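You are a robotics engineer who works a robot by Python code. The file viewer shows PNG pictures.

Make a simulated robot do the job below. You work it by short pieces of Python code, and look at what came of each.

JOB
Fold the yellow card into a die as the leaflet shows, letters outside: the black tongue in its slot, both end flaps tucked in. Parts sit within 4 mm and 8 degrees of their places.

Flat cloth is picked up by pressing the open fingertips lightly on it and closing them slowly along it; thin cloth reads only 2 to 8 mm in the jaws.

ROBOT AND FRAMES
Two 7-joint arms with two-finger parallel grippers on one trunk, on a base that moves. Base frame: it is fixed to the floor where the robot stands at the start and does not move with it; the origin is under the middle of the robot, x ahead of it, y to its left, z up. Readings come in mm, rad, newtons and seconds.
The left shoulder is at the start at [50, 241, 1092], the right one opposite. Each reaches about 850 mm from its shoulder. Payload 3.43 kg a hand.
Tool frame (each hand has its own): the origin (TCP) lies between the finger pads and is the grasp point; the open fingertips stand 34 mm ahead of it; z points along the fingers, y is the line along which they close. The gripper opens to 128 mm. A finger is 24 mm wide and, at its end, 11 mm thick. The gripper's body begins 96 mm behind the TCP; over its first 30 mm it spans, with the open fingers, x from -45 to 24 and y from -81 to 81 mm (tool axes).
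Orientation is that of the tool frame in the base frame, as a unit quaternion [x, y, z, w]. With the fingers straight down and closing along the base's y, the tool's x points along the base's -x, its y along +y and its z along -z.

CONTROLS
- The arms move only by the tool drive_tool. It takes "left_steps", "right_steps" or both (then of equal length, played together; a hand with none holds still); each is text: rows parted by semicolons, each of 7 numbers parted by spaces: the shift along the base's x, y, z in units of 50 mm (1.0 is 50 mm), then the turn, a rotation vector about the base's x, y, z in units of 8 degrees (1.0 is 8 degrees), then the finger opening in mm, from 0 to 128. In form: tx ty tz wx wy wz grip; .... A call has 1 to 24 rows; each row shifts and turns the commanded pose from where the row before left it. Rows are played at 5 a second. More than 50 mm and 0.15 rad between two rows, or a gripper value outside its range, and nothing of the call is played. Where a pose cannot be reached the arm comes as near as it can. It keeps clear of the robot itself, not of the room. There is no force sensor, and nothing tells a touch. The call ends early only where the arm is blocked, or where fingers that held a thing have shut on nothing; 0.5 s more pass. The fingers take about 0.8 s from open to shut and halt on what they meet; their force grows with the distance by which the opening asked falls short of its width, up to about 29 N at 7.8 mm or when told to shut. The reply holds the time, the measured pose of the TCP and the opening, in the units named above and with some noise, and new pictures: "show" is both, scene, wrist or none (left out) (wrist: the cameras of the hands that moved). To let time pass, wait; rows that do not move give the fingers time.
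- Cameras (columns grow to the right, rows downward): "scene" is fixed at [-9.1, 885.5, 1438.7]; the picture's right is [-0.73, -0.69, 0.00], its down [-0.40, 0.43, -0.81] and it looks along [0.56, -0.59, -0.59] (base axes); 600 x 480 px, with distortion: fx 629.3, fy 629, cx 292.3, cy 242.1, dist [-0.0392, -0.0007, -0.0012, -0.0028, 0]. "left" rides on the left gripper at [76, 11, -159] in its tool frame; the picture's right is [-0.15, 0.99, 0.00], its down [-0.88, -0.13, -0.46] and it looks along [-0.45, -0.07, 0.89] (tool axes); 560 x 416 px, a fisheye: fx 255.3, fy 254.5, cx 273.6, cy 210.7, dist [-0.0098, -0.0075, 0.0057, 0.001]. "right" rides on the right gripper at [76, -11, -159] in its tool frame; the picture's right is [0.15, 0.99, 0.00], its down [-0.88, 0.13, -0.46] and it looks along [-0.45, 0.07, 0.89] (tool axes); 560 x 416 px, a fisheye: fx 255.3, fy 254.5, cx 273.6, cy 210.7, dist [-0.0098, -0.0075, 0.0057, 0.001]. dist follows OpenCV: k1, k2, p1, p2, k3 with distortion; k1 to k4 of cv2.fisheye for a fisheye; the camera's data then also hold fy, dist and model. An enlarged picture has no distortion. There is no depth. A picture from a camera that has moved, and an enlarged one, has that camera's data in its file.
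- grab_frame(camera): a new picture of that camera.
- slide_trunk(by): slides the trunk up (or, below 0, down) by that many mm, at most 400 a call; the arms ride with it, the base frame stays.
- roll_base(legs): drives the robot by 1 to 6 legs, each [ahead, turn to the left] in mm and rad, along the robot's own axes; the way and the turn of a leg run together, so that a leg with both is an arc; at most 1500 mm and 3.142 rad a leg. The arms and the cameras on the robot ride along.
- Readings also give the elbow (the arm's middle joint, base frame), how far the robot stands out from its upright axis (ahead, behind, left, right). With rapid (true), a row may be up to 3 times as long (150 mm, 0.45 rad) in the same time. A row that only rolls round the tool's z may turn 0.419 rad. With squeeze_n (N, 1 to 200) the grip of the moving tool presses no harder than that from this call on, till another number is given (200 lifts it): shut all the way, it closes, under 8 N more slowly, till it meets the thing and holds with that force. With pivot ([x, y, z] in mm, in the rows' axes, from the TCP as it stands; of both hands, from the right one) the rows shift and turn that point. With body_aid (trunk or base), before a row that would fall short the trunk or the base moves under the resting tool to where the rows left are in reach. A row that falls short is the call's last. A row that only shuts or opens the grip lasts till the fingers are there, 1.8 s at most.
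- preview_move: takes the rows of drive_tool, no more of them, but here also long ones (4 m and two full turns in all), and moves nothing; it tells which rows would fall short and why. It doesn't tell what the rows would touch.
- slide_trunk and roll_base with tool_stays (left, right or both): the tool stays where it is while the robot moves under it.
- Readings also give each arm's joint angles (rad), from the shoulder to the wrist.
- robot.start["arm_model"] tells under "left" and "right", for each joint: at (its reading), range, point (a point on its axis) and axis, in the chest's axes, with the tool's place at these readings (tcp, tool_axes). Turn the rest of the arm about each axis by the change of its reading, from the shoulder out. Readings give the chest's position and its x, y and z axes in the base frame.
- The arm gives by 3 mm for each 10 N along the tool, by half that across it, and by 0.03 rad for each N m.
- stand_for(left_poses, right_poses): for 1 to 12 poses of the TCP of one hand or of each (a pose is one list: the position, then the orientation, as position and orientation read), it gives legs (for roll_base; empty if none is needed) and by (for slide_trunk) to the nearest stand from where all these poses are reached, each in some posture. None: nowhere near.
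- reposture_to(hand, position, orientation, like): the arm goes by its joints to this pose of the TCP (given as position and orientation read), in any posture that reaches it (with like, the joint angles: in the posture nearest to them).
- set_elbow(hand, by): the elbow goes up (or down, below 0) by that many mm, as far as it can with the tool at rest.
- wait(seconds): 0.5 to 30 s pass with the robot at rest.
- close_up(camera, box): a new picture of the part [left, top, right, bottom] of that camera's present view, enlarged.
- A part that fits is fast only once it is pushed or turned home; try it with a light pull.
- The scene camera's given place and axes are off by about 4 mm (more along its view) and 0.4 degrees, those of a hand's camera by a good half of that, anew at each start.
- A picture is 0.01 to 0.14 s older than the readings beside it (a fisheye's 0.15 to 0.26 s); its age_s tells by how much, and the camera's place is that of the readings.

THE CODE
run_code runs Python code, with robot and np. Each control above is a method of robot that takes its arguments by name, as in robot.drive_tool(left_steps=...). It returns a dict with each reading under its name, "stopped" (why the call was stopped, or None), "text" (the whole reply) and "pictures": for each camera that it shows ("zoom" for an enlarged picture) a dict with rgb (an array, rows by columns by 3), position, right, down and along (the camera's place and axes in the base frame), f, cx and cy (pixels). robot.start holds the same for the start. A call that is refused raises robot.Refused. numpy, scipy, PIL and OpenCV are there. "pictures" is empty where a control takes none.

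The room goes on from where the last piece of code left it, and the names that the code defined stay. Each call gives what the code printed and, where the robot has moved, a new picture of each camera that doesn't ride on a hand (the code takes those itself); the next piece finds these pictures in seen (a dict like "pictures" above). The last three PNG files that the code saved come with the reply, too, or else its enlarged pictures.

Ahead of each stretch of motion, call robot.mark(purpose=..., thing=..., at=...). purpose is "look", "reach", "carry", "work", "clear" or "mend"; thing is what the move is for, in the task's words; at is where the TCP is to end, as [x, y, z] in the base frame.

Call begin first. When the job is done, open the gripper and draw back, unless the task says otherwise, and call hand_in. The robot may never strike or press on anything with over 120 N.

Request:
begin()

```text
The code runs in /workdir/runs/start0.
t: 0.0
left_position: [331.1, 291.4, 1062.4]
left_orientation: [-0.001, 1.0, 0.001, 0.001]
left_gripper_width: 128.1
left_joint angles: [-0.157, 2.224, 0.595, 2.047, 2.313, -1.571, 0.733]
left_elbow: [95.2, 483.3, 1284.0]
right_position: [309.7, -346.6, 1017.4]
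right_orientation: [0.001, 1.0, 0.0, 0.001]
right_gripper_width: 128.2
right_joint angles: [0.143, 2.281, 0.089, 2.161, -0.846, 1.382, -2.642]
right_elbow: [43.9, -474.4, 1297.3]
trunk travel left (down, up): [-264.0, 137.0]
robot x, y, heading: [0.7, -1.7, 0.001]
stands out: [379.0, 280.0, 555.0, 549.0]
chest position: [0.0, 0.5, 1091.8]
chest axes: [[1.0, 0.0, 0.0], [0.0, 1.0, 0.0], [0.0, 0.0, 1.0]]
at 0 s; pictures: scene
```

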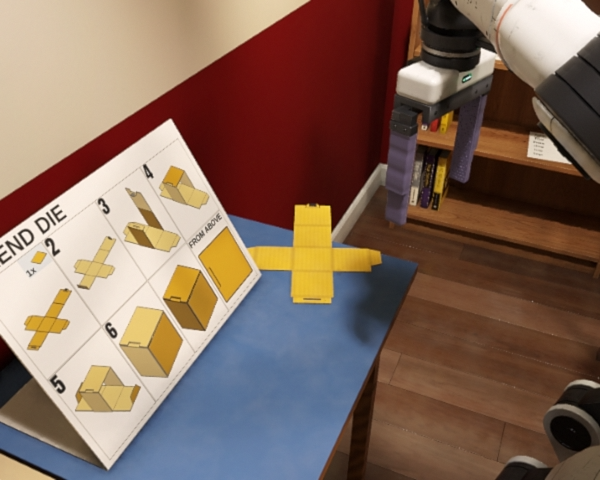

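```python
from PIL import Image
import os
def save(p,n):
    Image.fromarray(p['rgb']).save(n)
print(robot.start.keys())
print(robot.start['arm_model'])
r=robot.close_up(camera='scene',box=[0,110,280,480]); save(r['pictures']['zoom'],'a.png')
print(r['text'], r['pictures']['zoom']['rgb'].shape)
r=robot.close_up(camera='scene',box=[235,180,395,320]); save(r['pictures']['zoom'],'b.png')
Z0=r['pictures']['zoom']
print({k:v for k,v in Z0.items() if k!='rgb'})
```

```text
dict_keys(['stopped', 'text', 't', 'left_position', 'left_orientation', 'left_gripper_width', 'left_joint angles', 'left_elbow', 'right_position', 'right_orientation', 'right_gripper_width', 'right_joint angles', 'right_elbow', 'trunk travel left (down, up)', 'robot x, y, heading', 'stands out', 'chest position', 'chest axes', 'pictures', 'arm_model'])
{'left': {'at': [-0.15673, 2.22337, 0.59516, 2.04779, 2.31204, -1.57045, 0.73217], 'range': [[-1.15192, 2.96706], [-0.40143, 2.56563], [-2.56563, 2.56563], [0.03491, 2.51327], [-2.86234, 2.86234], [-2.00713, 2.00713], [-3.00197, 3.00197]], 'point': [[50.0, 176.7, 0.0], [50.0, 241.1, 0.0], [58.8, 315.0, 55.8], [97.1, 480.7, 192.1], [178.5, 427.6, 205.7], [330.4, 291.5, 205.8], [330.5, 291.5, 150.8]], 'axis': [[0.0, -1.0, 0.0], [0.9877, 0.0, -0.1561], [-0.0948, -0.7946, -0.5997], [0.451, 0.5028, -0.7374], [-0.7449, 0.6672, -0.0007], [-0.6672, -0.7449, -0.0003], [-0.001, 0.0005, 1.0]], 'slides': [False, False, False, False, False, False, False], 'tcp': [330.7, 291.4, -30.2], 'tool_axes': [[-1.0, -0.0018, -0.001], [-0.0018, 1.0, -0.0005], [0.001, -0.0005, -1.0]]}, 'right': {'at': [0.14242, 2.28097, 0.08831, 2.16107, -0.84614, 1.38195, -2.6419], 'range': [[-1.15192, 2.96706], [-0.40143, 2.56563], [-2.56563, 2.56563], [0.03491, 2.51327], [-2.86234, 2.86234], [-2.00713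, 2.00713], [-3.00197, 3.00197]], 'point': [[50.0, -176.8, 0.0], [50.0, -241.2, 0.0], [41.4, -311.7, 60.0], [40.8, -475.1, 204.2], [133.0, -441.9, 199.3], [309.0, -346.1, 161.2], [309.1, -346.1, 106.2]], 'axis': [[0.0, -1.0, 0.0], [-0.9899, 0.0, -0.1419], [-0.0925, -0.7582, 0.6454], [-0.1944, 0.6494, 0.7351], [0.8628, 0.4698, -0.1868], [-0.4783, 0.8782, -0.0006], [0.0011, -0.0001, -1.0]], 'slides': [False, False, False, False, False, False, False], 'tcp': [309.3, -346.1, -74.8], 'tool_axes': [[-1.0, 0.0009, -0.0011], [0.0009, 1.0, -0.0001], [0.0011, -0.0001, -1.0]]}}
1.28 times; it has an f, cx and cy of its own (479, 600, 3)
{'position': array([  -9.1,  885.5, 1438.7]), 'right': array([-0.7254, -0.6883,  0.    ]), 'down': array([-0.4039,  0.4257, -0.8097]), 'along': array([ 0.5573, -0.5874, -0.5868]), 'f': 2145.4, 'cx': 221.9, 'cy': 212.1, 'age_s': 0.125}
at 0 s; pictures: a.png, b.png
```

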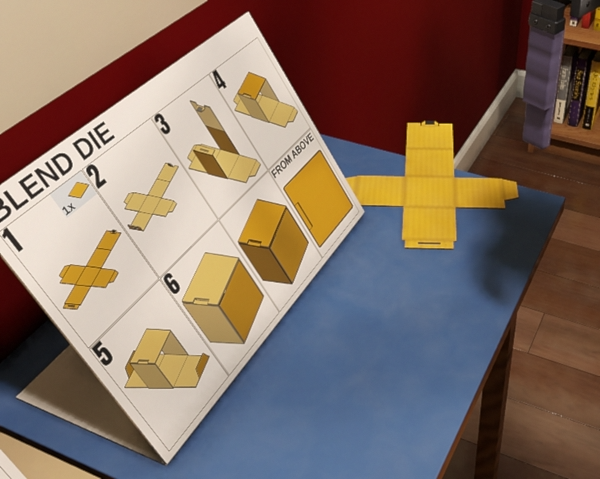

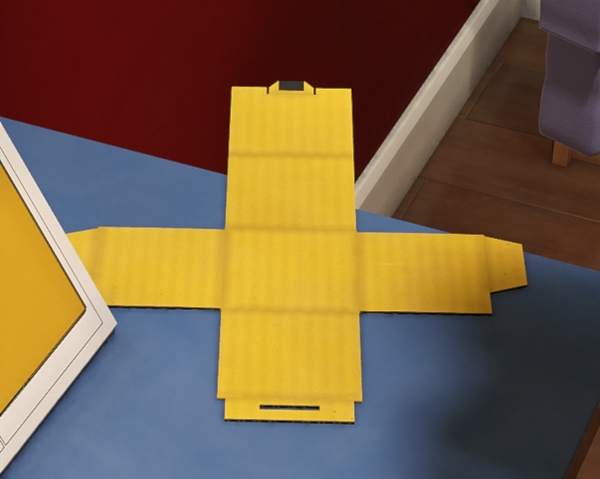

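```python
for i,b in enumerate([[10,270,100,360],[55,220,135,300],[110,175,195,260]]):
    r=robot.close_up(camera='scene',box=b); save(r['pictures']['zoom'],f's{i}.png')
```

```text
at 0 s; pictures: s0.png, s1.png, s2.png
```

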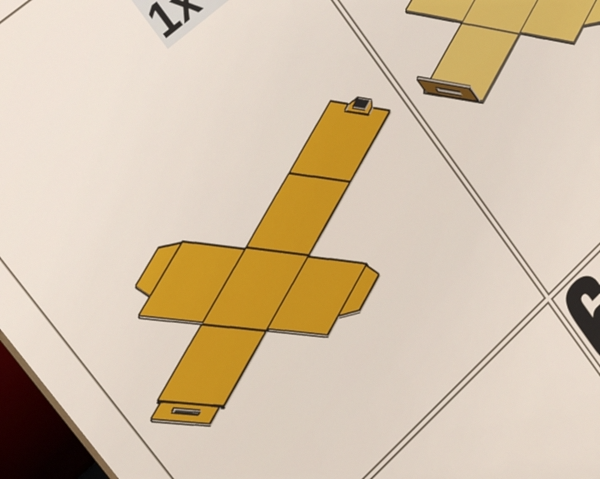

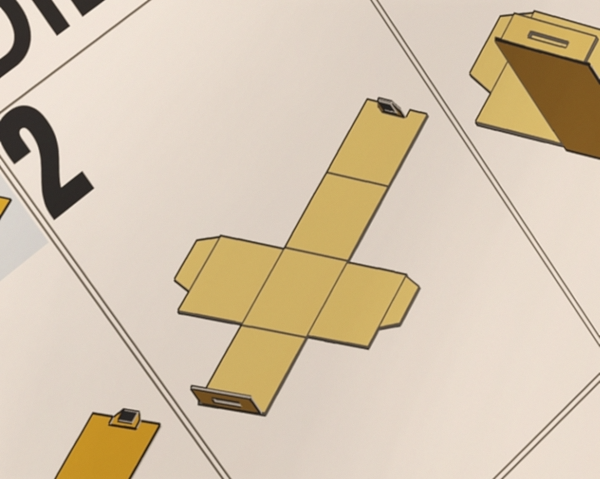

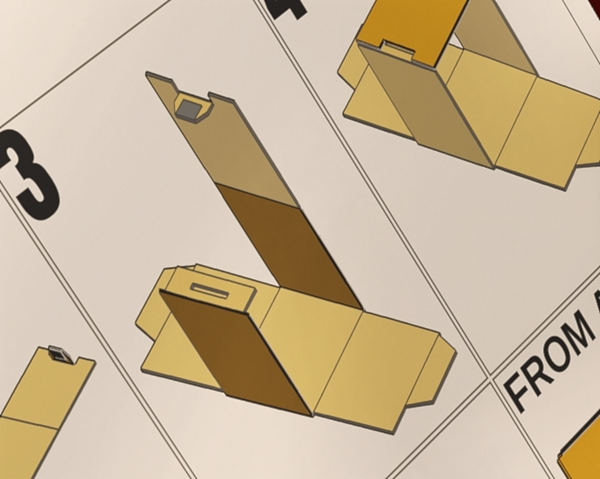

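```python
for i,b in enumerate([[145,150,225,220],[60,345,150,425],[105,295,195,385]]):
    r=robot.close_up(camera='scene',box=b); save(r['pictures']['zoom'],f's{i}.png')
```

```text
at 0 s; pictures: s0.png, s1.png, s2.png
```

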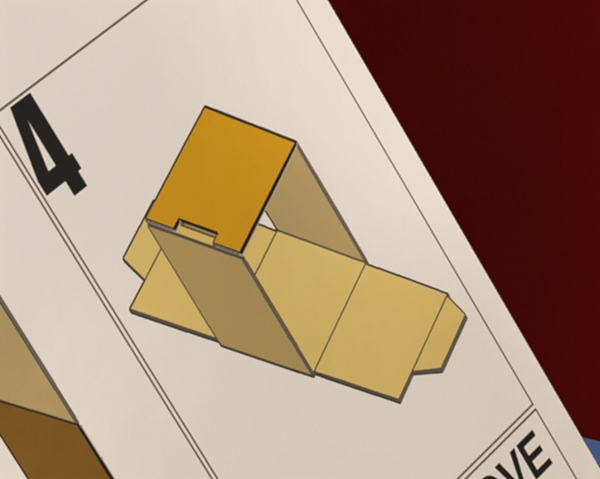

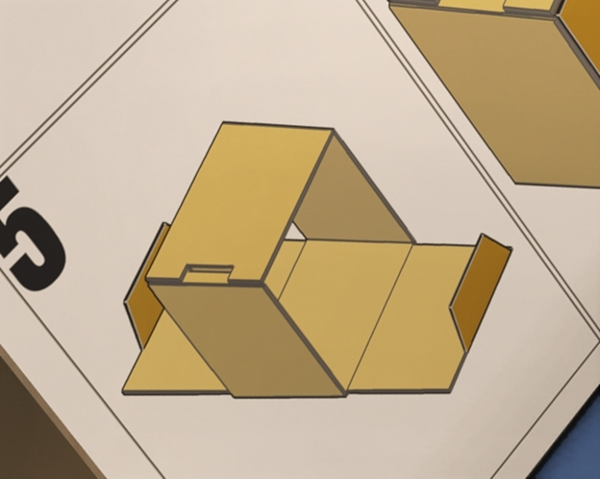

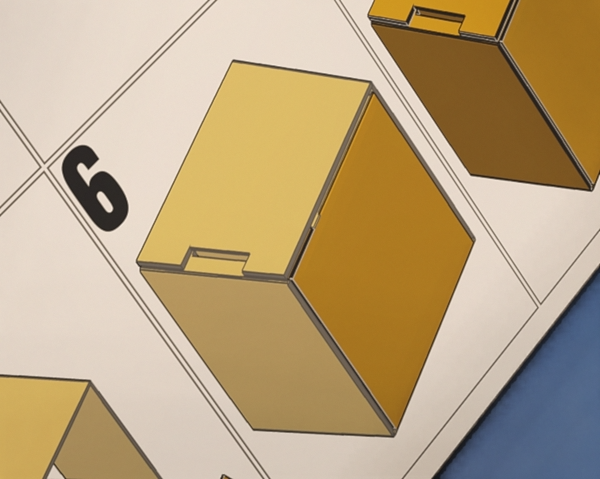

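```python
for i,b in enumerate([[150,215,265,335]]):
    r=robot.close_up(camera='scene',box=b); save(r['pictures']['zoom'],f's{i}.png')
L0=robot.grab_frame(camera='left')['pictures']['left']; save(L0,'l.png')
R0=robot.grab_frame(camera='right')['pictures']['right']; save(R0,'r.png')
print({k:v for k,v in L0.items() if k!='rgb'})
```

```text
{'position': array([ 254.4,  304. , 1221.7]), 'right': array([ 1.444e-01,  9.895e-01, -5.000e-04]), 'down': array([ 0.88  , -0.1282,  0.4574]), 'along': array([ 0.4525, -0.0664, -0.8892]), 'f': 255.3, 'cx': 273.6, 'cy': 210.7, 'fy': 254.5, 'dist': array([-0.0098, -0.0075,  0.0057,  0.001 ]), 'model': 'fisheye', 'age_s': 0.237}
at 0 s; pictures: s0.png, l.png, r.png
```

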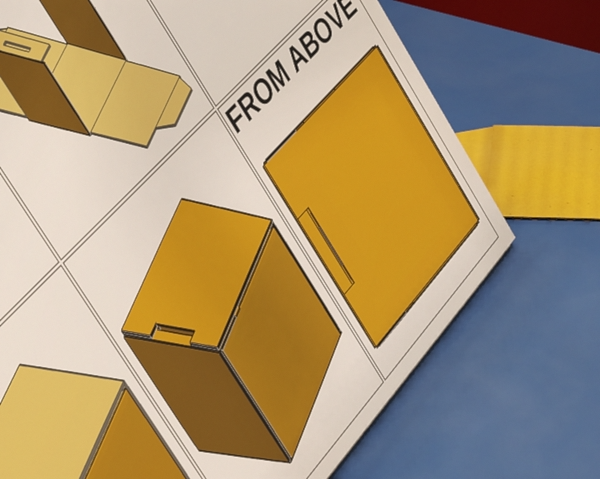

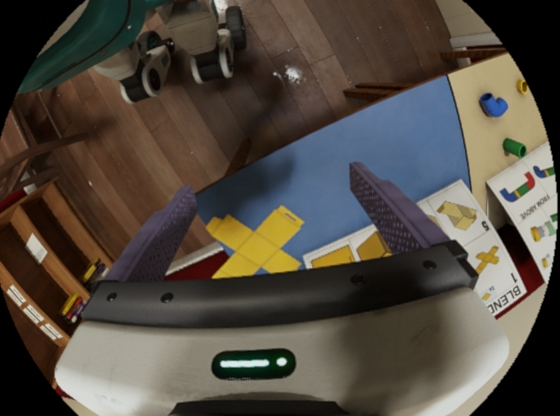

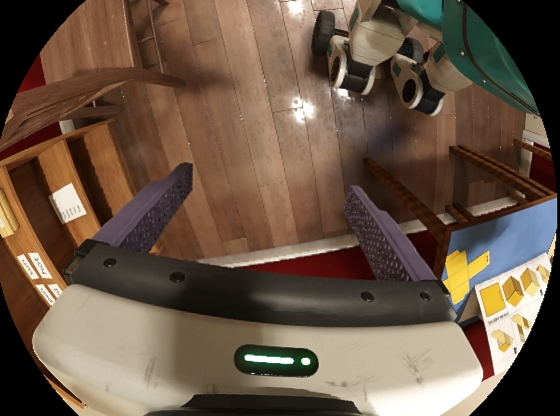

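```python
r=robot.close_up(camera='left',box=[195,190,315,290]); ZL=r['pictures']['zoom']; save(ZL,'a.png')
r=robot.close_up(camera='right',box=[425,230,515,315]); ZR=r['pictures']['zoom']; save(ZR,'b.png')
r=robot.close_up(camera='scene',box=[280,190,350,245]); ZT=r['pictures']['zoom']; save(ZT,'c.png')
for z in (ZL,ZR,ZT): print({k:v for k,v in z.items() if k!='rgb'}, z['rgb'].shape)
```

```text
{'position': array([ 254.4,  304. , 1221.7]), 'right': array([ 1.444e-01,  9.895e-01, -5.000e-04]), 'down': array([ 0.88  , -0.1282,  0.4574]), 'along': array([ 0.4525, -0.0664, -0.8892]), 'f': 1121.1, 'cx': 369.7, 'cy': 140.0, 'age_s': 0.237} (560, 560, 3)
{'position': array([ 232.3, -357.7, 1175.8]), 'right': array([-1.474e-01,  9.891e-01, -9.000e-04]), 'down': array([0.8802, 0.1316, 0.4559]), 'along': array([ 0.4511,  0.0664, -0.89  ]), 'f': 629.0, 'cx': -427.6, 'cy': 38.6, 'age_s': 0.195} (560, 560, 3)
{'position': array([  -9.1,  885.5, 1438.7]), 'right': array([-0.7254, -0.6883,  0.    ]), 'down': array([-0.4039,  0.4257, -0.8097]), 'along': array([ 0.5573, -0.5874, -0.5868]), 'f': 5390.7, 'cx': 104.9, 'cy': 450.1, 'age_s': 0.125} (479, 600, 3)
at 0 s; pictures: a.png, b.png, c.png
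```

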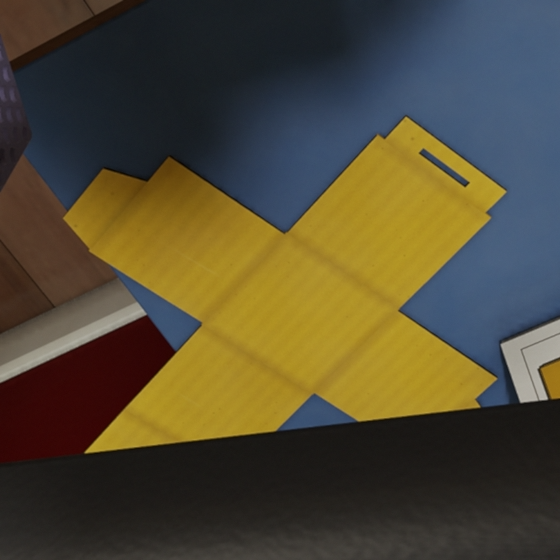

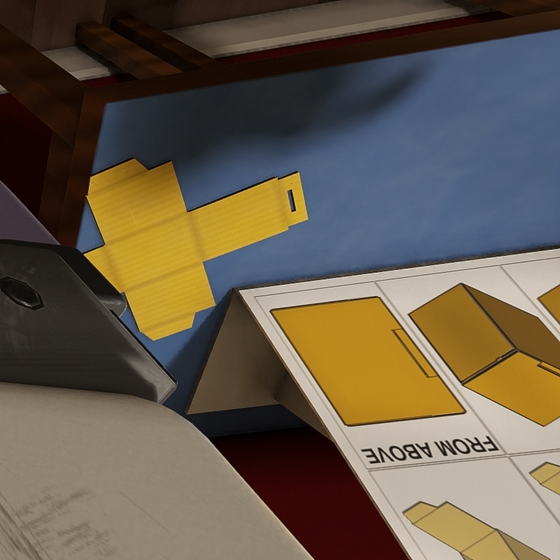

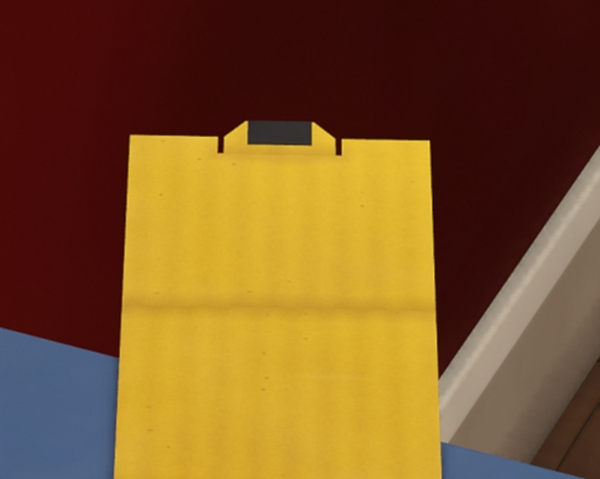

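```python
def ray(p,u,v):
    d=p['along']+p['right']*(u-p['cx'])/p['f']+p['down']*(v-p['cy'])/p.get('fy',p['f'])
    return np.array(p['position'],float),d/np.linalg.norm(d)
def tri(*obs):
    A=np.zeros((3,3));b=np.zeros(3)
    rs=[ray(*o) for o in obs]
    for o,d in rs:
        M=np.eye(3)-np.outer(d,d);A+=M;b+=M@o
    X=np.linalg.solve(A,b)
    return X,[round(float(np.linalg.norm(np.cross(X-o,d))),1) for o,d in rs]
def onz(p,u,v,z):
    o,d=ray(p,u,v);return o+d*(z-o[2])/d[2]
np.set_printoptions(precision=1,suppress=True,linewidth=160)
pts={'slotflap R':((354,421),(406,116),(299,172)),
'slotflap L':((224,419),(507,191),(309,219)),
'front R':((362,401),(378,135),(276,177)),
'front L':((217,398),(491,216),(289,230)),
'base FR':((360,311),(286,234),(187,212)),
'base FL':((221,308),(399,310),(204,261)),
'base BR':((356,232),(202,324),(104,245)),
'base BL':((225,229),(315,394),None),
'side R F':((492,313),(169,156),(171,159)),
'tuck R F':((527,286),(104,168),(133,158)),
'tuck R B':((522,244),(64,217),(91,177)),
}
for k,(a,b,c) in pts.items():
    print(k,tri((Z0,*a),(ZL,*b)), tri((ZL,*b),(ZR,*c)) if c else '', tri((Z0,*a),(ZL,*b),(ZR,*c)) if c else '')
```

```text
slotflap R (array([475.3, 287.2, 762.3]), [2.9, 2.9]) (array([477.4, 287.9, 761.7]), [1.2, 1.2]) (array([475.7, 287. , 761.8]), [3.0, 2.8, 0.3])
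slotflap L (array([520.3, 329.2, 763.4]), [2.9, 2.9]) (array([522.7, 329.9, 762.3]), [1.4, 1.4]) (array([520.9, 328.9, 762.5]), [3.0, 3.0, 0.2])
front R (array([482.7, 273.2, 761.9]), [3.3, 3.3]) (array([485.6, 273.8, 760.8]), [1.2, 1.2]) (array([483.5, 272.7, 761. ]), [3.6, 3.2, 0.5])
front L (array([533. , 320.5, 763.4]), [2.8, 2.8]) (array([536.2, 321.2, 762.1]), [0.7, 0.7]) (array([534.2, 320. , 762.3]), [3.2, 2.5, 0.8])
base FR (array([527.8, 222.3, 763.5]), [3.7, 3.7]) (array([531.8, 222.5, 761.2]), [1.4, 1.4]) (array([529.3, 221.2, 761.6]), [4.0, 3.6, 0.6])
base FL (array([578.4, 270.3, 765.4]), [3.4, 3.4]) (array([582.7, 270.6, 762.3]), [1.8, 1.8]) (array([580.2, 269.1, 763. ]), [3.4, 3.7, 0.6])
base BR (array([574.1, 171.2, 762.6]), [3.9, 3.9]) (array([577.7, 171.3, 761.9]), [1.4, 1.4]) (array([575.3, 170.4, 761.6]), [4.3, 3.6, 0.7])
base BL (array([622.8, 220.8, 766.8]), [4.0, 4.0])  
side R F (array([480. , 175.3, 760.6]), [3.5, 3.5]) (array([481.7, 176.3, 761.1]), [1.7, 1.7]) (array([479.8, 175.5, 760.9]), [3.5, 3.6, 0.1])
tuck R F (array([482.5, 143. , 758.6]), [3.9, 3.9]) (array([484.5, 144.6, 761. ]), [0.9, 0.9]) (array([482.3, 143.9, 760.3]), [4.6, 3.3, 1.3])
tuck R B (array([504.4, 118.4, 761.2]), [3.9, 3.9]) (array([507.1, 119.4, 762.2]), [0.9, 0.9]) (array([504.8, 118.6, 761.8]), [4.5, 3.3, 1.3])
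at 0 s; pictures: none, as the robot has not moved
```

```python
Lp={'BFR':(286,234),'BFL':(399,310),'BBR':(202,324),'BBL':(315,394),'sR':(406,116),'sL':(507,191),'fR':(378,135),'fL':(491,216),'sR0':(385,139),'sL0':(487,211),
'slot1':(423,149),'slot2':(469,182),'slot3':(466,187),'slot4':(419,153),'sideRF':(169,156),'tuckRF0':(147,181),'tuckRF':(104,168),'tuckRB':(64,217),'tuckRB0':(89,248),'sideRB':(88,251),'sideLF':(497,378),'tuckLF0':(476,401),
'tabcorner':(12,68),'tabE1':(150,0),'tabE2':(32,150),'tabE3':(174,350),'leaf':(500,340),'leaf2':(559,319)}
W={k:onz(ZL,*v,762) for k,v in Lp.items()}
C=np.mean([W[k] for k in('BFR','BFL','BBR','BBL')],0)
v=(W['BBR']+W['BBL']-W['sR']-W['sL']);v/=np.linalg.norm(v)
u=np.cross(v,[0,0,1])
print(C,u*100,v*100,np.degrees(np.arctan2(v[1],v[0])))
for k in W: print(k,W[k],np.array([(W[k]-C)@u,(W[k]-C)@v]))
Sp={'BFR':(360,311),'BFL':(221,308),'BBR':(356,232),'BBL':(225,229),'sR':(354,421),'sL':(224,419),'fR':(362,401),'fL':(217,398),'slot1':(260,405),'slot2':(319,406),'slot3':(319,410),'midL':(228,154),'midR':(354,156),'endL':(232,87),'endR':(351,89),'tongL':(278,81),'tongR':(304,81),'cutL':(268,94),'cutR':(314,95),
'sideRF':(492,313),'tuckRF':(527,286),'tuckRB':(522,244),'tuckRF0':(491,293),'sideRB':(485,235),'sideLB':(99,227),'te1':(0,118),'te2':(599,271),'leaf':(116,323)}
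WS={k:onz(Z0,*v_,762) for k,v_ in Sp.items()}
CS=np.mean([WS[k] for k in('BFR','BFL','BBR','BBL')],0);print(CS)
for k in WS: print(k,WS[k],np.array([(WS[k]-CS)@u,(WS[k]-CS)@v]))
for k,p in {'endL':(130,135),'endR':(430,141),'c1':(218,137),'c1b':(218,153),'c2':(224,137),'c2b':(223,153),'t1':(247,121),'t2':(313,122),'b1':(247,144),'b2':(311,145),'c3':(336,139),'c3b':(336,155),'c4':(342,139),'midL':(122,307),'midR':(436,312)}.items():
    w=onz(ZT,*p,762);print(k,np.array([(w-CS)@u,(w-CS)@v]))
```

```text
[582.3 220.9 762. ] [-73.7 -67.6   0. ] [ 67.6 -73.7   0. ] -47.473408979805775
BFR [532.9 222.4 762. ] [ 35.4 -34.4]
BFL [585.1 270.4 762. ] [-35.5 -34.5]
BBR [579.3 171.  762. ] [35.9 34.8]
BBL [631.8 219.9 762. ] [-35.8  34.2]
sR [478.5 287.8 762. ] [  31.2 -119.4]
sL [524.5 329.9 762. ] [ -31.1 -119.4]
fR [486.3 273.8 762. ] [  34.9 -103.8]
fL [537.1 321.1 762. ] [ -34.4 -104.4]
sR0 [488.8 276.7 762. ] [  31.1 -104.3]
sL0 [534.1 319.5 762. ] [ -31.1 -105.2]
slot1 [496.5 293.4 762. ] [  14.2 -111.4]
slot2 [517.  312.7 762. ] [ -13.9 -111.7]
slot3 [519.5 311.  762. ] [ -14.6 -108.8]
slot4 [498.3 291.3 762. ] [  14.3 -108.6]
sideRF [483.2 176.2 762. ] [103.3 -34. ]
tuckRF0 [494.7 163.  762. ] [103.7 -16.5]
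tuckRF [485.  144.7 762. ] [123.2  -9.6]
tuckRB [508.2 119.1 762. ] [123.4  25. ]
tuckRB0 [527.  126.4 762. ] [104.6  32.3]
sideRB [528.6 125.5 762. ] [104.1  34.1]
sideLF [634.9 314.9 762. ] [-102.3  -33.6]
tuckLF0 [648.5 302.6 762. ] [-104.   -15.4]
tabcorner [429.5 116.9 762. ] [182.9 -26.5]
tabE1 [407.1 185.3 762. ] [153.2 -92.1]
tabE2 [470.9 114.1 762. ] [154.3   3.5]
tabE3 [593.2 153.4 762. ] [37.6 57.1]
leaf [610.9 318.6 762. ] [-87.1 -52.7]
leaf2 [602.1 349.2 762. ] [-101.3  -81.1]
[573.2 220.1 762. ]
BFR [524.3 221.9 762. ] [ 34.8 -34.3]
BFL [577.  268.4 762. ] [-35.4 -33. ]
BBR [569.6 172.2 762. ] [35.1 32.9]
BBL [621.8 218.1 762. ] [-34.5  34.4]
sR [472.1 287.4 762. ] [  29.1 -117.9]
sL [517.7 328.8 762. ] [ -32.6 -117.5]
fR [478.7 273.8 762. ] [  33.4 -103.4]
fL [530.6 320.1 762. ] [ -36.2 -102.4]
slot1 [512.2 309.6 762. ] [ -15.5 -107.2]
slot2 [491.2 290.7 762. ] [  12.7 -107.4]
slot3 [489.3 292.9 762. ] [  12.6 -110.3]
midL [669.2 165.7 762. ] [-33.9 105. ]
midR [616.8 118.7 762. ] [ 36.4 104.2]
endL [715.1 113.6 762. ] [-32.6 174.4]
endR [663.2  67.4 762. ] [ 36.9 173.4]
tongL [700.   90.3 762. ] [ -5.7 181.4]
tongR [688.9  79.8 762. ] [  9.6 181.6]
cutL [694.7 104.7 762. ] [-11.5 167.2]
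cutR [674.6  87.1 762. ] [ 15.2 166.6]
sideRF [474.9 177.2 762. ] [101.4 -34.8]
tuckRF [475.5 147.2 762. ] [121.2 -12.3]
tuckRB [499.2 120.1 762. ] [122.1  23.7]
tuckRF0 [485.4 164.6 762. ] [102.3 -18.4]
sideRB [518.3 127.2 762. ] [103.3  31.4]
sideLB [671.7 263.  762. ] [-101.6   35.1]
te1 [788.8 228.9 762. ] [-164.9  139.3]
te2 [456.1 111.4 762. ] [159.8   1. ]
leaf [606.9 313.5 762. ] [-87.9 -46. ]
endL [-32.7 174.7]
endR [ 37.1 173.3]
c1 [-12.2 174.2]
c1b [-12.2 167.3]
c2 [-10.8 174.2]
c2b [-11.  167.4]
t1 [ -5.4 181.2]
t2 [ 10.  181.1]
b1 [ -5.4 171.3]
b2 [  9.4 171.1]
c3 [ 15.2 173.8]
c3b [ 15.1 167. ]
c4 [ 16.6 173.8]
midL [-33.5 103.9]
midR [ 36.2 103.1]
at 0 s; pictures: none, as the robot has not moved
```

```python
r=robot.close_up(camera='scene',box=[320,0,580,235]); ZF=r['pictures']['zoom']; save(ZF,'a.png')
r=robot.close_up(camera='scene',box=[285,270,345,315]); ZS=r['pictures']['zoom']; save(ZS,'b.png')
r=robot.close_up(camera='left',box=[320,140,460,280]); ZG=r['pictures']['zoom']; save(ZG,'c.png')
for z in (ZF,ZS,ZG): print({k:v for k,v in z.items() if k!='rgb'}, z['rgb'].shape)
import time
```

```text
{'position': array([  -9.1,  885.5, 1438.7]), 'right': array([-0.7, -0.7,  0. ]), 'down': array([-0.4,  0.4, -0.8]), 'along': array([ 0.6, -0.6, -0.6]), 'f': 1261.3, 'cx': -21.6, 'cy': 492.7, 'age_s': 0.125} (479, 600, 3)
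{'position': array([  -9.1,  885.5, 1438.7]), 'right': array([-0.7, -0.7,  0. ]), 'down': array([-0.4,  0.4, -0.8]), 'along': array([ 0.6, -0.6, -0.6]), 'f': 6279.2, 'cx': 72.8, 'cy': -264.4, 'age_s': 0.125} (479, 600, 3)
{'position': array([ 254.4,  304. , 1221.7]), 'right': array([ 0.1,  1. , -0. ]), 'down': array([ 0.9, -0.1,  0.5]), 'along': array([ 0.5, -0.1, -0.9]), 'f': 743.0, 'cx': -136.9, 'cy': 282.7, 'age_s': 0.237} (560, 560, 3)
at 0 s; pictures: a.png, b.png, c.png
```

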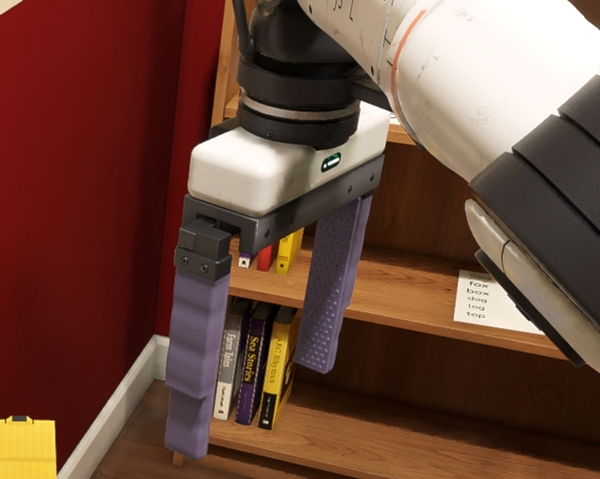

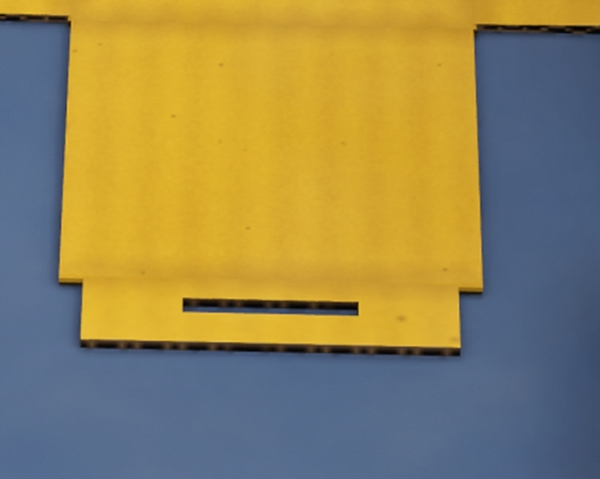

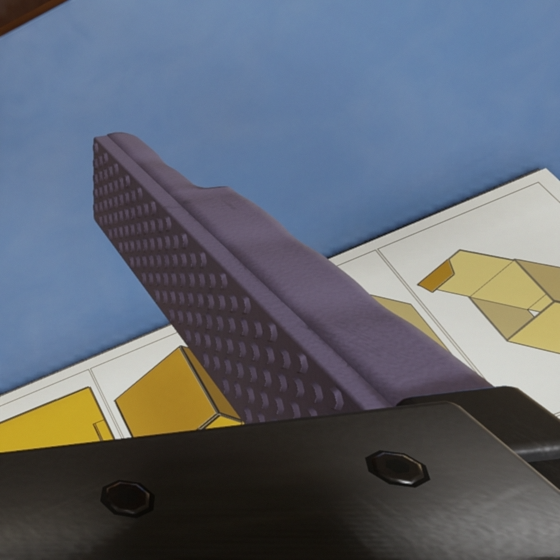

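```python
from scipy.spatial.transform import Rotation as Rot
from scipy.optimize import least_squares
S=robot.start
def pose(r,h): 
    T=np.eye(4);T[:3,:3]=Rot.from_quat(r[h+'_orientation']).as_matrix();T[:3,3]=r[h+'_position'];return T
TL=pose(S,'left')
for px in [(94,138),(108,134),(135,135),(165,165),(195,187),(228,187),(270,215),(300,243),(368,285),(420,335),(490,385),(400,402)]:
    o,d=ray(ZG,*px); o=TL[:3,:3].T@(o-TL[:3,3]); d=TL[:3,:3].T@d
    print(px,o+d*(12-o[0])/d[0])
for px in [(94,138),(94,215),(363,408),(235,420)]:
    o,d=ray(ZG,*px); o=TL[:3,:3].T@(o-TL[:3,3]); d=TL[:3,:3].T@d
    print(px,o+d*(64-o[1])/d[1])
print('scene')
for px in [(206,456),(197,458),(165,447),(200,398),(207,392),(212,284),(228,277),(175,272),(213,260),(230,254),(213,240),(228,232),(252,256)]:
    o,d=ray(ZF,*px); o=TL[:3,:3].T@(o-TL[:3,3]); d=TL[:3,:3].T@d
    print(px,o+d*(12-o[0])/d[0], o+d*(64-o[1])/d[1])
# leaflet corners
import cv2
def ray_raw(p,u,v):
    K=np.array([[p['f'],0,p['cx']],[0,p.get('fy',p['f']),p['cy']],[0,0,1]])
    pt=np.array([[[u,v]]],float)
    if p.get('model')=='fisheye': x,y=cv2.fisheye.undistortPoints(pt,K,np.array(p['dist']))[0,0]
    elif 'dist' in p: x,y=cv2.undistortPoints(pt,K,np.array(p['dist']))[0,0]
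    else: x,y=(u-p['cx'])/p['f'],(v-p['cy'])/p['f']
    d=p['along']+p['right']*x+p['down']*y
    return np.array(p['position'],float),d/np.linalg.norm(d)
ray=ray_raw
SC=S['pictures']['scene']
print('leaflet bottom',onz(SC,107,468,760),onz(SC,261,275,760),'rear foot',onz(SC,0,418,760),onz(ZR,187,413,760),onz(ZR,237,288,760))
print('table corner',onz(SC,418,263,760),onz(ZR,106,103,760),onz(ZR,559,28,760),onz(ZR,76,246,760),onz(SC,320,479,760))
a=onz(SC,261,275,760);Yp=np.array([-np.sin(np.radians(19.5)),np.cos(np.radians(19.5)),0]);Xp=np.cross(Yp,[0,0,1])
o,d=ray(SC,170,119);t=((a-o)@Yp)/(d@Yp);top=o+t*d;print('top',top,top@Xp,a@Xp)
```

```text
(94, 138) [12.  65.3 34.8]
(108, 134) [12.  69.5 36.5]
(135, 135) [12.  75.4 32.5]
(165, 165) [12.  74.4  7.9]
(195, 187) [12.  75.3 -7.6]
(228, 187) [ 12.   81.3 -10. ]
(270, 215) [ 12.   82.3 -26.1]
(300, 243) [ 12.   81.4 -39. ]
(368, 285) [ 12.   83.2 -55.8]
(420, 335) [ 12.   81.7 -70.5]
(490, 385) [ 12.   82.3 -82.7]
(400, 402) [ 12.   70.7 -83.9]
(94, 138) [13.6 64.  29.9]
(94, 215) [-8.3 64.  30.4]
(363, 408) [ 14.5  64.  -87.2]
(235, 420) [-10.6  64.  -57.2]
scene
(206, 456) [12.  51.7 45.7] [19.4 64.  36.2]
(197, 458) [12.  61.5 42.3] [13.5 64.  40.3]
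(165, 447) [12.  96.6 17.5] [-9.3 64.  43.1]
(200, 398) [12.  66.4 -1.2] [10.5 64.   0.5]
(207, 392) [12.  59.7 -2.2] [14.6 64.  -5.2]
(212, 284) [ 12.   68.5 -73. ] [  9.2  64.  -70.4]
(228, 277) [ 12.   53.3 -71.7] [ 18.4  64.  -77.7]
(175, 272) [ 12.  104.6 -92.7] [-15.   64.  -69.3]
(213, 260) [ 12.   70.4 -87.5] [  8.  64. -84.]
(230, 254) [ 12.   54.3 -85.5] [ 17.8  64.  -90.7]
(213, 240) [ 12.   72.7 -99.6] [  6.6  64.  -95. ]
(228, 232) [ 12.   59.1 -99.6] [  15.    64.  -102.1]
(252, 256) [ 12.   31.3 -76.5] [ 30.9  64.  -93.8]
leaflet bottom [473.5 708.6 760. ] [608.2 312.8 760. ] rear foot [642.1 765.1 760. ] [790.  388.1 760. ] [609.6 323.6 760. ]
table corner [431.4  99.2 760. ] [437.3  95.  760. ] [327.1 389.5 760. ] [582.3 148.7 760. ] [273.  538.8 760. ]
top [ 748.3  362.4 1021.6] 826.3107542171068 677.7274144654077
at 0 s; pictures: none, as the robot has not moved
```

```python
AM=S['arm_model']
def fk(h,q,chest,allpts=False):
    m=AM[h];T=np.eye(4);pts=[]
    for i in range(7):
        a=np.array(m['axis'][i]);a=a/np.linalg.norm(a);p=np.array(m['point'][i])
        pts.append((T[:3,:3]@p+T[:3,3],T[:3,:3]@a))
        R=Rot.from_rotvec(a*(q[i]-m['at'][i])).as_matrix()
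        E=np.eye(4);E[:3,:3]=R;E[:3,3]=p-R@p;T=T@E
    E=np.eye(4);E[:3,:3]=Rot.from_matrix(np.array(m['tool_axes']).T).as_matrix();E[:3,3]=m['tcp']
    T=chest@T@E
    if allpts: return T,[(chest[:3,:3]@p+chest[:3,3],chest[:3,:3]@a) for p,a in pts]
    return T
def ikstep(h,q,chest,Tg,it=30):
    q=np.array(q,float);rg=np.array(AM[h]['range'])
    for _ in range(it):
        T,P=fk(h,q,chest,True)
        e=np.r_[(Tg[:3,3]-T[:3,3])/300,Rot.from_matrix(Tg[:3,:3]@T[:3,:3].T).as_rotvec()]
        if np.linalg.norm(e)<1e-4:break
        J=np.array([np.r_[np.cross(a,T[:3,3]-p)/300,a] for p,a in P]).T
        q=np.clip(q+J.T@np.linalg.solve(J@J.T+1e-4*np.eye(6),e),rg[:,0],rg[:,1])
    return q,np.linalg.norm(e)
def mk(p,x,z):
    x=np.array(x,float);z=np.array(z,float);z/=np.linalg.norm(z);x-=z*(x@z);x/=np.linalg.norm(x)
    T=np.eye(4);T[:3,:3]=np.c_[x,np.cross(z,x),z];T[:3,3]=p;return T
def interp(A,B,t):
    T=np.eye(4);T[:3,3]=A[:3,3]*(1-t)+B[:3,3]*t
    T[:3,:3]=Rot.from_rotvec(Rot.from_matrix(B[:3,:3]@A[:3,:3].T).as_rotvec()*t).as_matrix()@A[:3,:3];return T
def rotabout(p,a,deg):
    a=np.array(a,float);p=np.array(p,float)
    R=Rot.from_rotvec(a/np.linalg.norm(a)*np.radians(deg)).as_matrix();E=np.eye(4);E[:3,:3]=R;E[:3,3]=p-R@p;return E
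def tr(p):
    E=np.eye(4);E[:3,3]=p;return E
def hd(deg): return np.array([np.cos(np.radians(deg)),np.sin(np.radians(deg)),0])
def simpath(h,q,chest,Ts,names=None):
    A=fk(h,q,chest)
    for i,B in enumerate(Ts):
        em=0
        for t in np.linspace(0,1,11)[1:]:
            q,e=ikstep(h,q,chest,interp(A,B,t));em=max(e,em)
        A=B
        P=fk(h,q,chest,True)[1]
        print(h,names[i] if names else i,np.degrees(q).round(0),'err %.3f'%em,'elbow',P[3][0].round(0),'wrist',P[5][0].round(0))
    return q
n=np.array([0,0,1.])
C0=np.array([580,220.5,761.])
for hdg,dz in [(0,-100),(20,-100)]:
    print('== heading',hdg,dz)
    chest=rotabout([0,0,0],n,hdg)@tr([0,0,1092+dz])
    R1=mk(C0+v*187+u*24,v,-u)
    R1b=rotabout(C0+v*167,u,115)@R1
    R2=mk(C0+v*88+u*38,v,-u)
    uw=hd(hdg-90);vw=hd(hdg)
    Cw=hd(hdg)*480+n*900
    R3=mk(Cw+vw*80+uw*38,vw,-uw);R4=rotabout(Cw+vw*35,uw,115)@R3
    simpath('right',S['right_joint angles'],chest,[R1,R1b,R2,R3,R4])
    for sg in (1,-1):
        L1=mk(Cw-vw*123-uw*35,vw*sg,uw)
        L2=rotabout(Cw-vw*104,uw,-110)@L1
        L3=rotabout(Cw-vw*35,uw,-110)@L2
        simpath('left',S['left_joint angles'],chest,[L1,L2,L3])
```

```text
== heading 0 -100
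right 0 [ -66.  147.   23.  119. -164.  114.  -96.] err 2.317 elbow [ 299. -403. 1083.] wrist [ 357. -244.  834.]
right 1 [ -66.  147.    3.   97. -164.  115. -172.] err 2.423 elbow [ 296. -409. 1080.] wrist [ 413. -387.  804.]
right 2 [ -66.  147.   30.  123. -164.  115.  -90.] err 2.749 elbow [ 299. -402. 1084.] wrist [ 345. -212.  855.]
right 3 [ -66.  135.   74.   85. -164.  -52. -172.] err 2.292 elbow [ 266. -445. 1082.] wrist [ 512. -274. 1102.]
right 4 [ -66.  132.  104.   85. -164.  -90. -172.] err 2.153 elbow [ 250. -460. 1086.] wrist [ 447. -304. 1251.]
left 0 [-66. 113.  74. 126. 164. -29. 155.] err 0.927 elbow [ 177.  520. 1043.] wrist [ 355.  277. 1045.]
left 1 [ -66.  147.   26.   56.  164. -115.  172.] err 2.004 elbow [ 299.  403. 1083.] wrist [579. 415. 974.]
left 2 [ 58.  45. -52.  97. 146. -51.  60.] err 3.266 elbow [252. 449. 880.] wrist [483. 271. 953.]
left 0 [-66. 113.  74. 126. 164. -29. -25.] err 0.928 elbow [ 177.  520. 1043.] wrist [ 355.  277. 1045.]
left 1 [-66. 115.  77. 122. 164. -31.  91.] err 0.924 elbow [ 187.  515. 1048.] wrist [ 370.  277. 1065.]
left 2 [-66. 137.  68.  79. 164. -65. 172.] err 1.243 elbow [ 272.  439. 1082.] wrist [ 537.  297. 1080.]
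== heading 20 -100
right 0 [ -66.  147.    7.  118. -164.  105.  -91.] err 1.692 elbow [ 418. -282. 1080.] wrist [ 420. -179.  798.]
right 1 [ -66.  147.    3.  114. -164.  115. -172.] err 1.977 elbow [ 418. -283. 1080.] wrist [ 436. -204.  790.]
right 2 [ -66.  147.   19.  124. -164.  111. -100.] err 1.887 elbow [ 419. -278. 1082.] wrist [ 392. -127.  824.]
right 3 [  82.   37.  -95.   68. -164.  -61. -172.] err 2.251 elbow [ 429. -282.  956.] wrist [630. -66. 898.]
right 4 [  90.   49.  -99.   93.    8.   47. -128.] err 1.897 elbow [ 410. -344.  989.] wrist [560. -88. 941.]
left 0 [-66. 113.  74. 126. 164. -29. 155.] err 0.927 elbow [ -11.  549. 1043.] wrist [ 239.  382. 1045.]
left 1 [ -66.  147.   26.   56.  164. -115.  172.] err 2.004 elbow [ 143.  481. 1083.] wrist [402. 588. 974.]
left 2 [ 58.  45. -52.  97. 146. -51.  60.] err 3.266 elbow [ 83. 508. 880.] wrist [361. 420. 953.]
left 0 [-66. 113.  74. 126. 164. -29. -25.] err 0.928 elbow [ -11.  549. 1043.] wrist [ 239.  382. 1045.]
left 1 [-66. 115.  77. 122. 164. -31.  91.] err 0.924 elbow [  -1.  547. 1048.] wrist [ 253.  387. 1065.]
left 2 [-66. 137.  68.  79. 164. -65. 172.] err 1.243 elbow [ 105.  506. 1082.] wrist [ 403.  462. 1080.]
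at 0 s; pictures: none, as the robot has not moved
```

```python
def ikopt(h,q,chest,Tg,it=60,gain=0.15):
    q=np.array(q,float);rg=np.array(AM[h]['range']);mid=rg.mean(1);half=(rg[:,1]-rg[:,0])/2
    for k in range(it+10):
        T,P=fk(h,q,chest,True)
        e=np.r_[(Tg[:3,3]-T[:3,3])/300,Rot.from_matrix(Tg[:3,:3]@T[:3,:3].T).as_rotvec()]
        J=np.array([np.r_[np.cross(a,T[:3,3]-p)/300,a] for p,a in P]).T
        Jp=J.T@np.linalg.inv(J@J.T+1e-4*np.eye(6))
        x=(q-mid)/half;g=-gain*x**5 if k<it else 0*x
        dq=Jp@e+(np.eye(7)-Jp@J)@g
        dq*=min(1,0.4/np.abs(dq).max()) if np.abs(dq).max()>0 else 1
        q=np.clip(q+dq,rg[:,0],rg[:,1])
    return q,np.linalg.norm(e)
def iksols(h,chest,Tg,N=24,seed=0):
    rs=np.random.RandomState(seed);rg=np.array(AM[h]['range']);out=[]
    for _ in range(N):
        q,e=ikopt(h,rs.uniform(rg[:,0],rg[:,1]),chest,Tg)
        if e<1e-3 and all(np.abs(q-o).max()>0.6 for o in out): out.append(q)
    return out
t0=time.time()
for hdg,dz in [(20,0),(20,-100)]:
    print('== heading',hdg,dz)
    chest=rotabout([0,0,0],n,hdg)@tr([0,0,1092+dz])
    uw=hd(hdg-90);vw=hd(hdg);Cw=hd(hdg)*480+n*900
    R3=mk(Cw+vw*80+uw*38,vw,-uw);L1=mk(Cw-vw*123-uw*35,-vw,uw)
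    for nm,h,T in [('R1','right',R1),('R2','right',R2),('R3','right',R3),('L1','left',L1)]:
        for q in iksols(h,chest,T,12): print(nm,np.degrees(q).round(0),fk(h,q,chest,True)[1][3][0].round(0))
print(time.time()-t0)
```

```text
== heading 20 0
R1 [ 16.   4.  -1.  71. -78.  23.  -9.] [ 234. -192.  800.]
R1 [ 18.  15. -18.  71. 136. -13. 152.] [ 258. -241.  811.]
R1 [ 25.  27. -40.  71.  41.  12. -95.] [ 297. -284.  841.]
R1 [ 39.  35. -69.  71. -97. -26.  64.] [ 346. -305.  891.]
R2 [  8.   3. -16.  82. -75.   7. -10.] [ 192. -201.  788.]
R2 [  9.   8. -21.  82. 136.  -3. 145.] [ 205. -218.  791.]
R2 [  11.   11.  -25.   82.   25.    3. -101.] [ 216. -230.  794.]
R2 [ 23.  25. -51.  82. -85. -21.  31.] [ 284. -278.  832.]
R3 [ 42.  16. -23.  61. -64.  79.   7.] [ 358. -212.  881.]
R3 [ 74.  33. -99.  61.   8.  63. -25.] [ 425. -265. 1014.]
R3 [  40.    8.   -8.   61.  101.  -87. -170.] [ 342. -177.  868.]
R3 [  92.  -17.  139.   61.  -53. -114.  135.] [ 386.  -34. 1086.]
L1 [   2.   19.   -7.  115.  -76.   76. -156.] [-38. 345. 798.]
L1 [  75.   59. -111.  115.   17.   37.  133.] [  34.  542. 1040.]
L1 [  2.  19.  -7. 115. 104. -76.  24.] [-39. 345. 798.]
L1 [  89.   55. -128.  115. -147.  -41.  -60.] [  61.  539. 1077.]
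== heading 20 -100
R1 [  17.    8.   -5.   89. -119.   23.   41.] [ 245. -213.  704.]
R1 [ 27.  33. -37.  89. 154.   7. 157.] [ 309. -313.  761.]
R1 [ 21.  25. -25.  89.  36.  -9. -95.] [ 285. -285.  734.]
R1 [ 33.  38. -48.  89. -52. -12.  11.] [ 329. -329.  786.]
R2 [   7.   -7.   -5.   99. -139.   25.   45.] [ 172. -151.  690.]
R2 [ 19.  24. -37.  99. 152.  19. 147.] [ 273. -278.  725.]
R2 [ 11.   9. -20.  99.  14. -17. -91.] [ 218. -224.  694.]
R2 [ 26.  30. -48.  99. -40. -24. -12.] [ 304. -299.  751.]
R3 [ 48.  20. -24.  71. -62.  75.  21.] [ 380. -224.  809.]
R3 [ 83.  38. -96.  71.   6.  58. -14.] [ 428. -289.  961.]
R3 [ 108.  -17.  146.   71.  -61. -114.  139.] [ 374.  -35. 1070.]
R3 [  45.   11.   -9.   71.  103.  -85. -155.] [ 365. -183.  791.]
L1 [  13.   23.   -7.  124.  -74.   72. -137.] [  4. 384. 718.]
L1 [  96.   63. -117.  124.   21.   34.  144.] [  18.  550. 1000.]
L1 [ 13.  22.  -7. 124. 105. -73.  43.] [  5. 381. 716.]
L1 [ 106.   60. -129.  124. -149.  -36.  -45.] [  29.  546. 1027.]
L1 [-54. 135.  25. 124.  57.  50. 115.] [  73.  510. 1109.]
3.013967514038086
at 0 s; pictures: none, as the robot has not moved
```

```python
chest=tr([0,0,1092-100])
Rv=mk(C0+v*170+u*110+n*80,v,-u*np.cos(0.3)-n*np.sin(0.3))
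sols=iksols('right',chest,Rv,20)
for q in sols: print(np.degrees(q).round(0),fk('right',q,chest,True)[1][3][0].round(0))
q0,e=ikopt('right',np.radians([25,35,-45,95,-20,20,-20]),chest,Rv,gain=0);print(np.degrees(q0),e)
uw=hd(-90);vw=hd(0);Cw=np.array([470,170,900.])
R3=mk(Cw+vw*80+uw*38,vw,-uw);R4=rotabout(Cw+vw*35,uw,115)@R3
simpath('right',q0,chest,[R1,R1b,R2,R3,R4])
for t in np.linspace(0,1,11):
    q=np.array(S['right_joint angles'])*(1-t)+q0*t;T,P=fk('right',q,chest,True);print(T[:3,3],T[:3,2]*10,P[3][0])
L1=mk(Cw-vw*123-uw*35,-vw,uw);L2=rotabout(Cw-vw*104,uw,-110)@L1;L3=rotabout(Cw-vw*35,uw,-110)@L2
for q in iksols('left',chest,L1,20):
    print('--');simpath('left',q,chest,[L1,L2,L3])
```

```text
[  39.   14.  -35.  101. -145.   49.   92.] [ 252. -307.  765.]
[ 41.  17. -39. 101.  35. -47. -83.] [ 258. -322.  776.]
[ 73.  34. -83. 101.  24. -29. -35.] [ 307. -397.  915.]
[  94.   32. -109.  101.    2.  -24.    5.] [ 323. -389. 1002.]
[  86.4   33.5 -100.2  100.6   11.1  -25.2  -10. ] 2.1047465276200433e-15
right 0 [ 44.   9. -53.  64. -40.   3. -12.] err 0.000 elbow [ 275. -273.  780.] wrist [515. -93. 761.]
right 1 [ 61.  15. -85.  70. -65. -18. -74.] err 0.000 elbow [ 318. -305.  848.] wrist [496. -72. 779.]
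right 2 [ 37.   7. -57.  78. -31. -11. -25.] err 0.000 elbow [ 247. -262.  753.] wrist [438. -30. 761.]
right 3 [ 76.  18. -84.  69.  -9.  40.  -5.] err 0.000 elbow [ 342. -320.  922.] wrist [ 550. -104.  900.]
right 4 [ 65.  23. -64.  90. -45.  34. -89.] err 0.000 elbow [ 319. -345.  876.] wrist [ 486. -104.  941.]
[ 309.4 -346.   917.5] [  0.  -0. -10.] [  40.7 -475.1 1196.2]
[ 342.1 -319.9  913.9] [ 1.5  3.4 -9.3] [  25.5 -507.9 1149.3]
[ 382.1 -296.2  923.6] [ 3.   6.1 -7.4] [  24.2 -532.1 1097.9]
[ 425.3 -276.9  938.5] [ 4.3  7.6 -4.9] [  37.2 -546.7 1046.8]
[ 469.6 -258.   950.6] [ 5.2  8.2 -2.5] [  63.6 -551.4 1000.5]
[ 513.2 -232.6  954.3] [ 5.8  8.1 -0.8] [ 101.1 -546.2  963.2]
[ 553.2 -194.7  947.9] [6.3 7.8 0.2] [ 146.2 -531.6  937.8]
[ 585.3 -142.9  932.1] [6.6 7.5 0.2] [ 194.7 -508.1  926.3]
[605.5 -82.3 907.8] [ 6.8  7.3 -0.4] [ 242.3 -476.9  928.9]
[613.5 -23.5 876.4] [ 6.9  7.1 -1.6] [ 284.7 -439.1  944.8]
[613.8  20.9 841. ] [ 7.   6.5 -3. ] [ 318.5 -396.1  971.7]
--
left 0 [   6.   33.   19.  113.  -52.   92. -145.] err 0.000 elbow [ 94. 416. 739.] wrist [347. 441. 900.]
left 1 [  8.  61.  -1. 109. -31.  73. -53.] err 0.000 elbow [ 90. 512. 844.] wrist [373. 441. 918.]
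left 2 [ 50.  61. -41.  87. -22.  74.  52.] err 0.000 elbow [184. 506. 900.] wrist [473. 441. 953.]
--
left 0 [ 75.  88. -92. 113.   0.  65. 163.] err 0.000 elbow [ 79. 550. 983.] wrist [347. 441. 900.]
left 1 [ 123.   81. -139.  108.    5.   68.  172.] err 1.864 elbow [ 110.  545. 1013.] wrist [380. 443. 926.]
left 2 [  96.   61. -108.   73.  164.  -87.  172.] err 2.002 elbow [ 218.  502. 1002.] wrist [511. 462. 945.]
--
left 0 [  4.  36.  18. 113. 130. -90.  33.] err 0.000 elbow [ 88. 429. 748.] wrist [347. 441. 900.]
left 1 [  8.  64.  -3. 109. 153. -71. 123.] err 0.000 elbow [ 88. 520. 860.] wrist [372. 441. 918.]
left 2 [  96.   61. -108.   73.  164.  -87.  172.] err 0.895 elbow [ 218.  502. 1002.] wrist [511. 462. 945.]
--
left 0 [ -33.  127.  -10.  113. -142.  -78.  -55.] err 0.000 elbow [ 167.  490. 1136.] wrist [347. 441. 900.]
left 1 [ -39.  147.  -17.  109. -126.  -93.   46.] err 0.000 elbow [ 227.  415. 1180.] wrist [373. 441. 918.]
left 2 [ -47.  147.   -4.   87. -122.  -95.  172.] err 0.037 elbow [ 253.  411. 1155.] wrist [471. 446. 950.]
--
left 0 [-31. 120.  -7. 113.  31.  73. 131.] err 0.000 elbow [ 147.  510. 1113.] wrist [347. 441. 900.]
left 1 [-44. 147. -32. 115.  67. 106. 172.] err 0.812 elbow [ 237.  419. 1165.] wrist [291. 485. 876.]
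left 2 [ 124.   58. -147.   87.   27.   76.   14.] err 2.189 elbow [ 204.  498. 1075.] wrist [473. 441. 953.]
at 0 s; pictures: none, as the robot has not moved
```

```python
def quat(T): return Rot.from_matrix(T[:3,:3]).as_quat().tolist()
LOG=[]
def status(r):
    global last
    last=r
    print('t',r['t'],'stopped',r['stopped'],'chest',r['chest position'])
    for h in('left','right'):
        T=pose(r,h);e=''
        if h in CMD: e='err %s rot %s'%(T[:3,3]-CMD[h][:3,3],np.degrees(Rot.from_matrix(T[:3,:3]@CMD[h][:3,:3].T).as_rotvec()).round(2).tolist())
        print(h,T[:3,3],'w',r[h+'_gripper_width'],np.degrees(r[h+'_joint angles']).round(0),e)
CMD={}
robot.mark(purpose='reach',thing='black tongue of the yellow card',at=R1[:3,3].round().tolist())
r=robot.slide_trunk(by=-100);status(r)
r=robot.reposture_to(hand='right',position=Rv[:3,3].tolist(),orientation=quat(Rv),like=q0.tolist())
CMD['right']=Rv.copy();status(r);print(r['text'])
g=robot.grab_frame(camera='right');print(g.keys());F1=g['pictures']['right'];save(F1,'r.png')
```

```text
t 1.8 stopped None chest [0.1, -0.2, 992.2]
left [330.8 291.5 962.8] w 128.1 [ -9. 127.  34. 117. 133. -90.  42.] 
right [ 309.6 -346.6  918.3] w 128.2 [   8.  131.    5.  124.  -48.   79. -151.] 
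t 5.6 stopped None chest [0.1, -0.2, 991.8]
left [332.4 292.7 962.1] w 128.1 [ -9. 127.  34. 117. 133. -90.  42.] 
right [614.1  20.  842.1] w 128.2 [ 85.  34. -99. 101.  13. -26. -12.] err [ 0.3 -0.9  1.1] rot [-0.26, 0.15, -0.26]
t: 5.6
left_position: [332.4, 292.7, 962.1]
left_orientation: [-0.001, 1.0, 0.001, 0.0]
left_gripper_width: 128.1
left_joint angles: [-0.157, 2.224, 0.595, 2.047, 2.313, -1.571, 0.731]
left_elbow: [95.3, 480.8, 1185.6]
right_position: [614.1, 20.0, 842.1]
right_orientation: [0.738, -0.326, 0.24, -0.541]
right_gripper_width: 128.2
right_joint angles: [1.491, 0.586, -1.724, 1.758, 0.222, -0.45, -0.218]
right_elbow: [316.7, -397.9, 968.5]
trunk travel left (down, up): [-164.0, 237.0]
robot x, y, heading: [0.7, -1.7, 0.001]
stands out: [662.0, 280.0, 555.0, 459.0]
chest position: [0.1, -0.2, 991.8]
chest axes: [[1.0, 0.0, -0.0001], [0.0, 1.0, 0.0], [0.0001, 0.0, 1.0]]
dict_keys(['stopped', 'text', 'taken', 'pictures'])
at 6 s; pictures: scene, r.png
```

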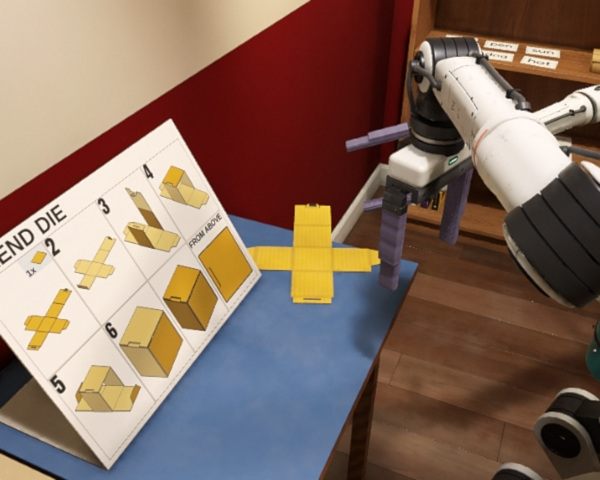

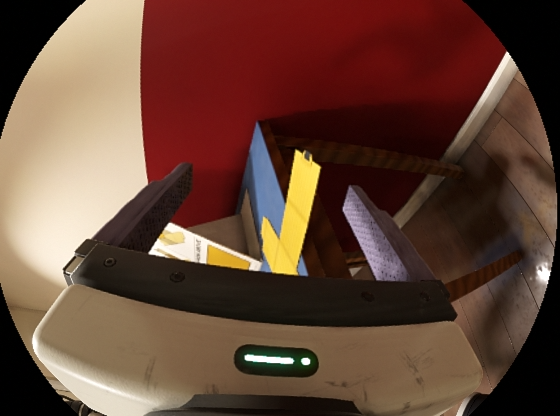

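```python
def cu(cam,box,name=None):
    p=robot.close_up(camera=cam,box=[int(round(b)) for b in box])['pictures']['zoom']
    if name: save(p,name)
    return p
A1=cu('right',[230,135,370,285],'a.png')
A2=cu('right',[283,135,333,185],'b.png')
A3=cu('left',[130,170,330,300],'c.png')
print({k:v_ for k,v_ in A1.items() if k!='rgb'},{k:v_ for k,v_ in A2.items() if k!='rgb'})
```

```text
{'position': array([ 555. , -134.9,  900.2]), 'right': array([-0.1, -0.3, -0.9]), 'down': array([-0.9,  0.3,  0. ]), 'along': array([ 0.3,  0.9, -0.3]), 'f': 873.3, 'cx': 178.1, 'cy': 282.5, 'age_s': 0.208} {'position': array([ 555. , -134.9,  900.2]), 'right': array([-0.1, -0.3, -0.9]), 'down': array([-0.9,  0.3,  0. ]), 'along': array([ 0.3,  0.9, -0.3]), 'f': 2089.0, 'cx': -14.7, 'cy': 712.8, 'age_s': 0.208}
at 6 s; pictures: a.png, b.png, c.png
```

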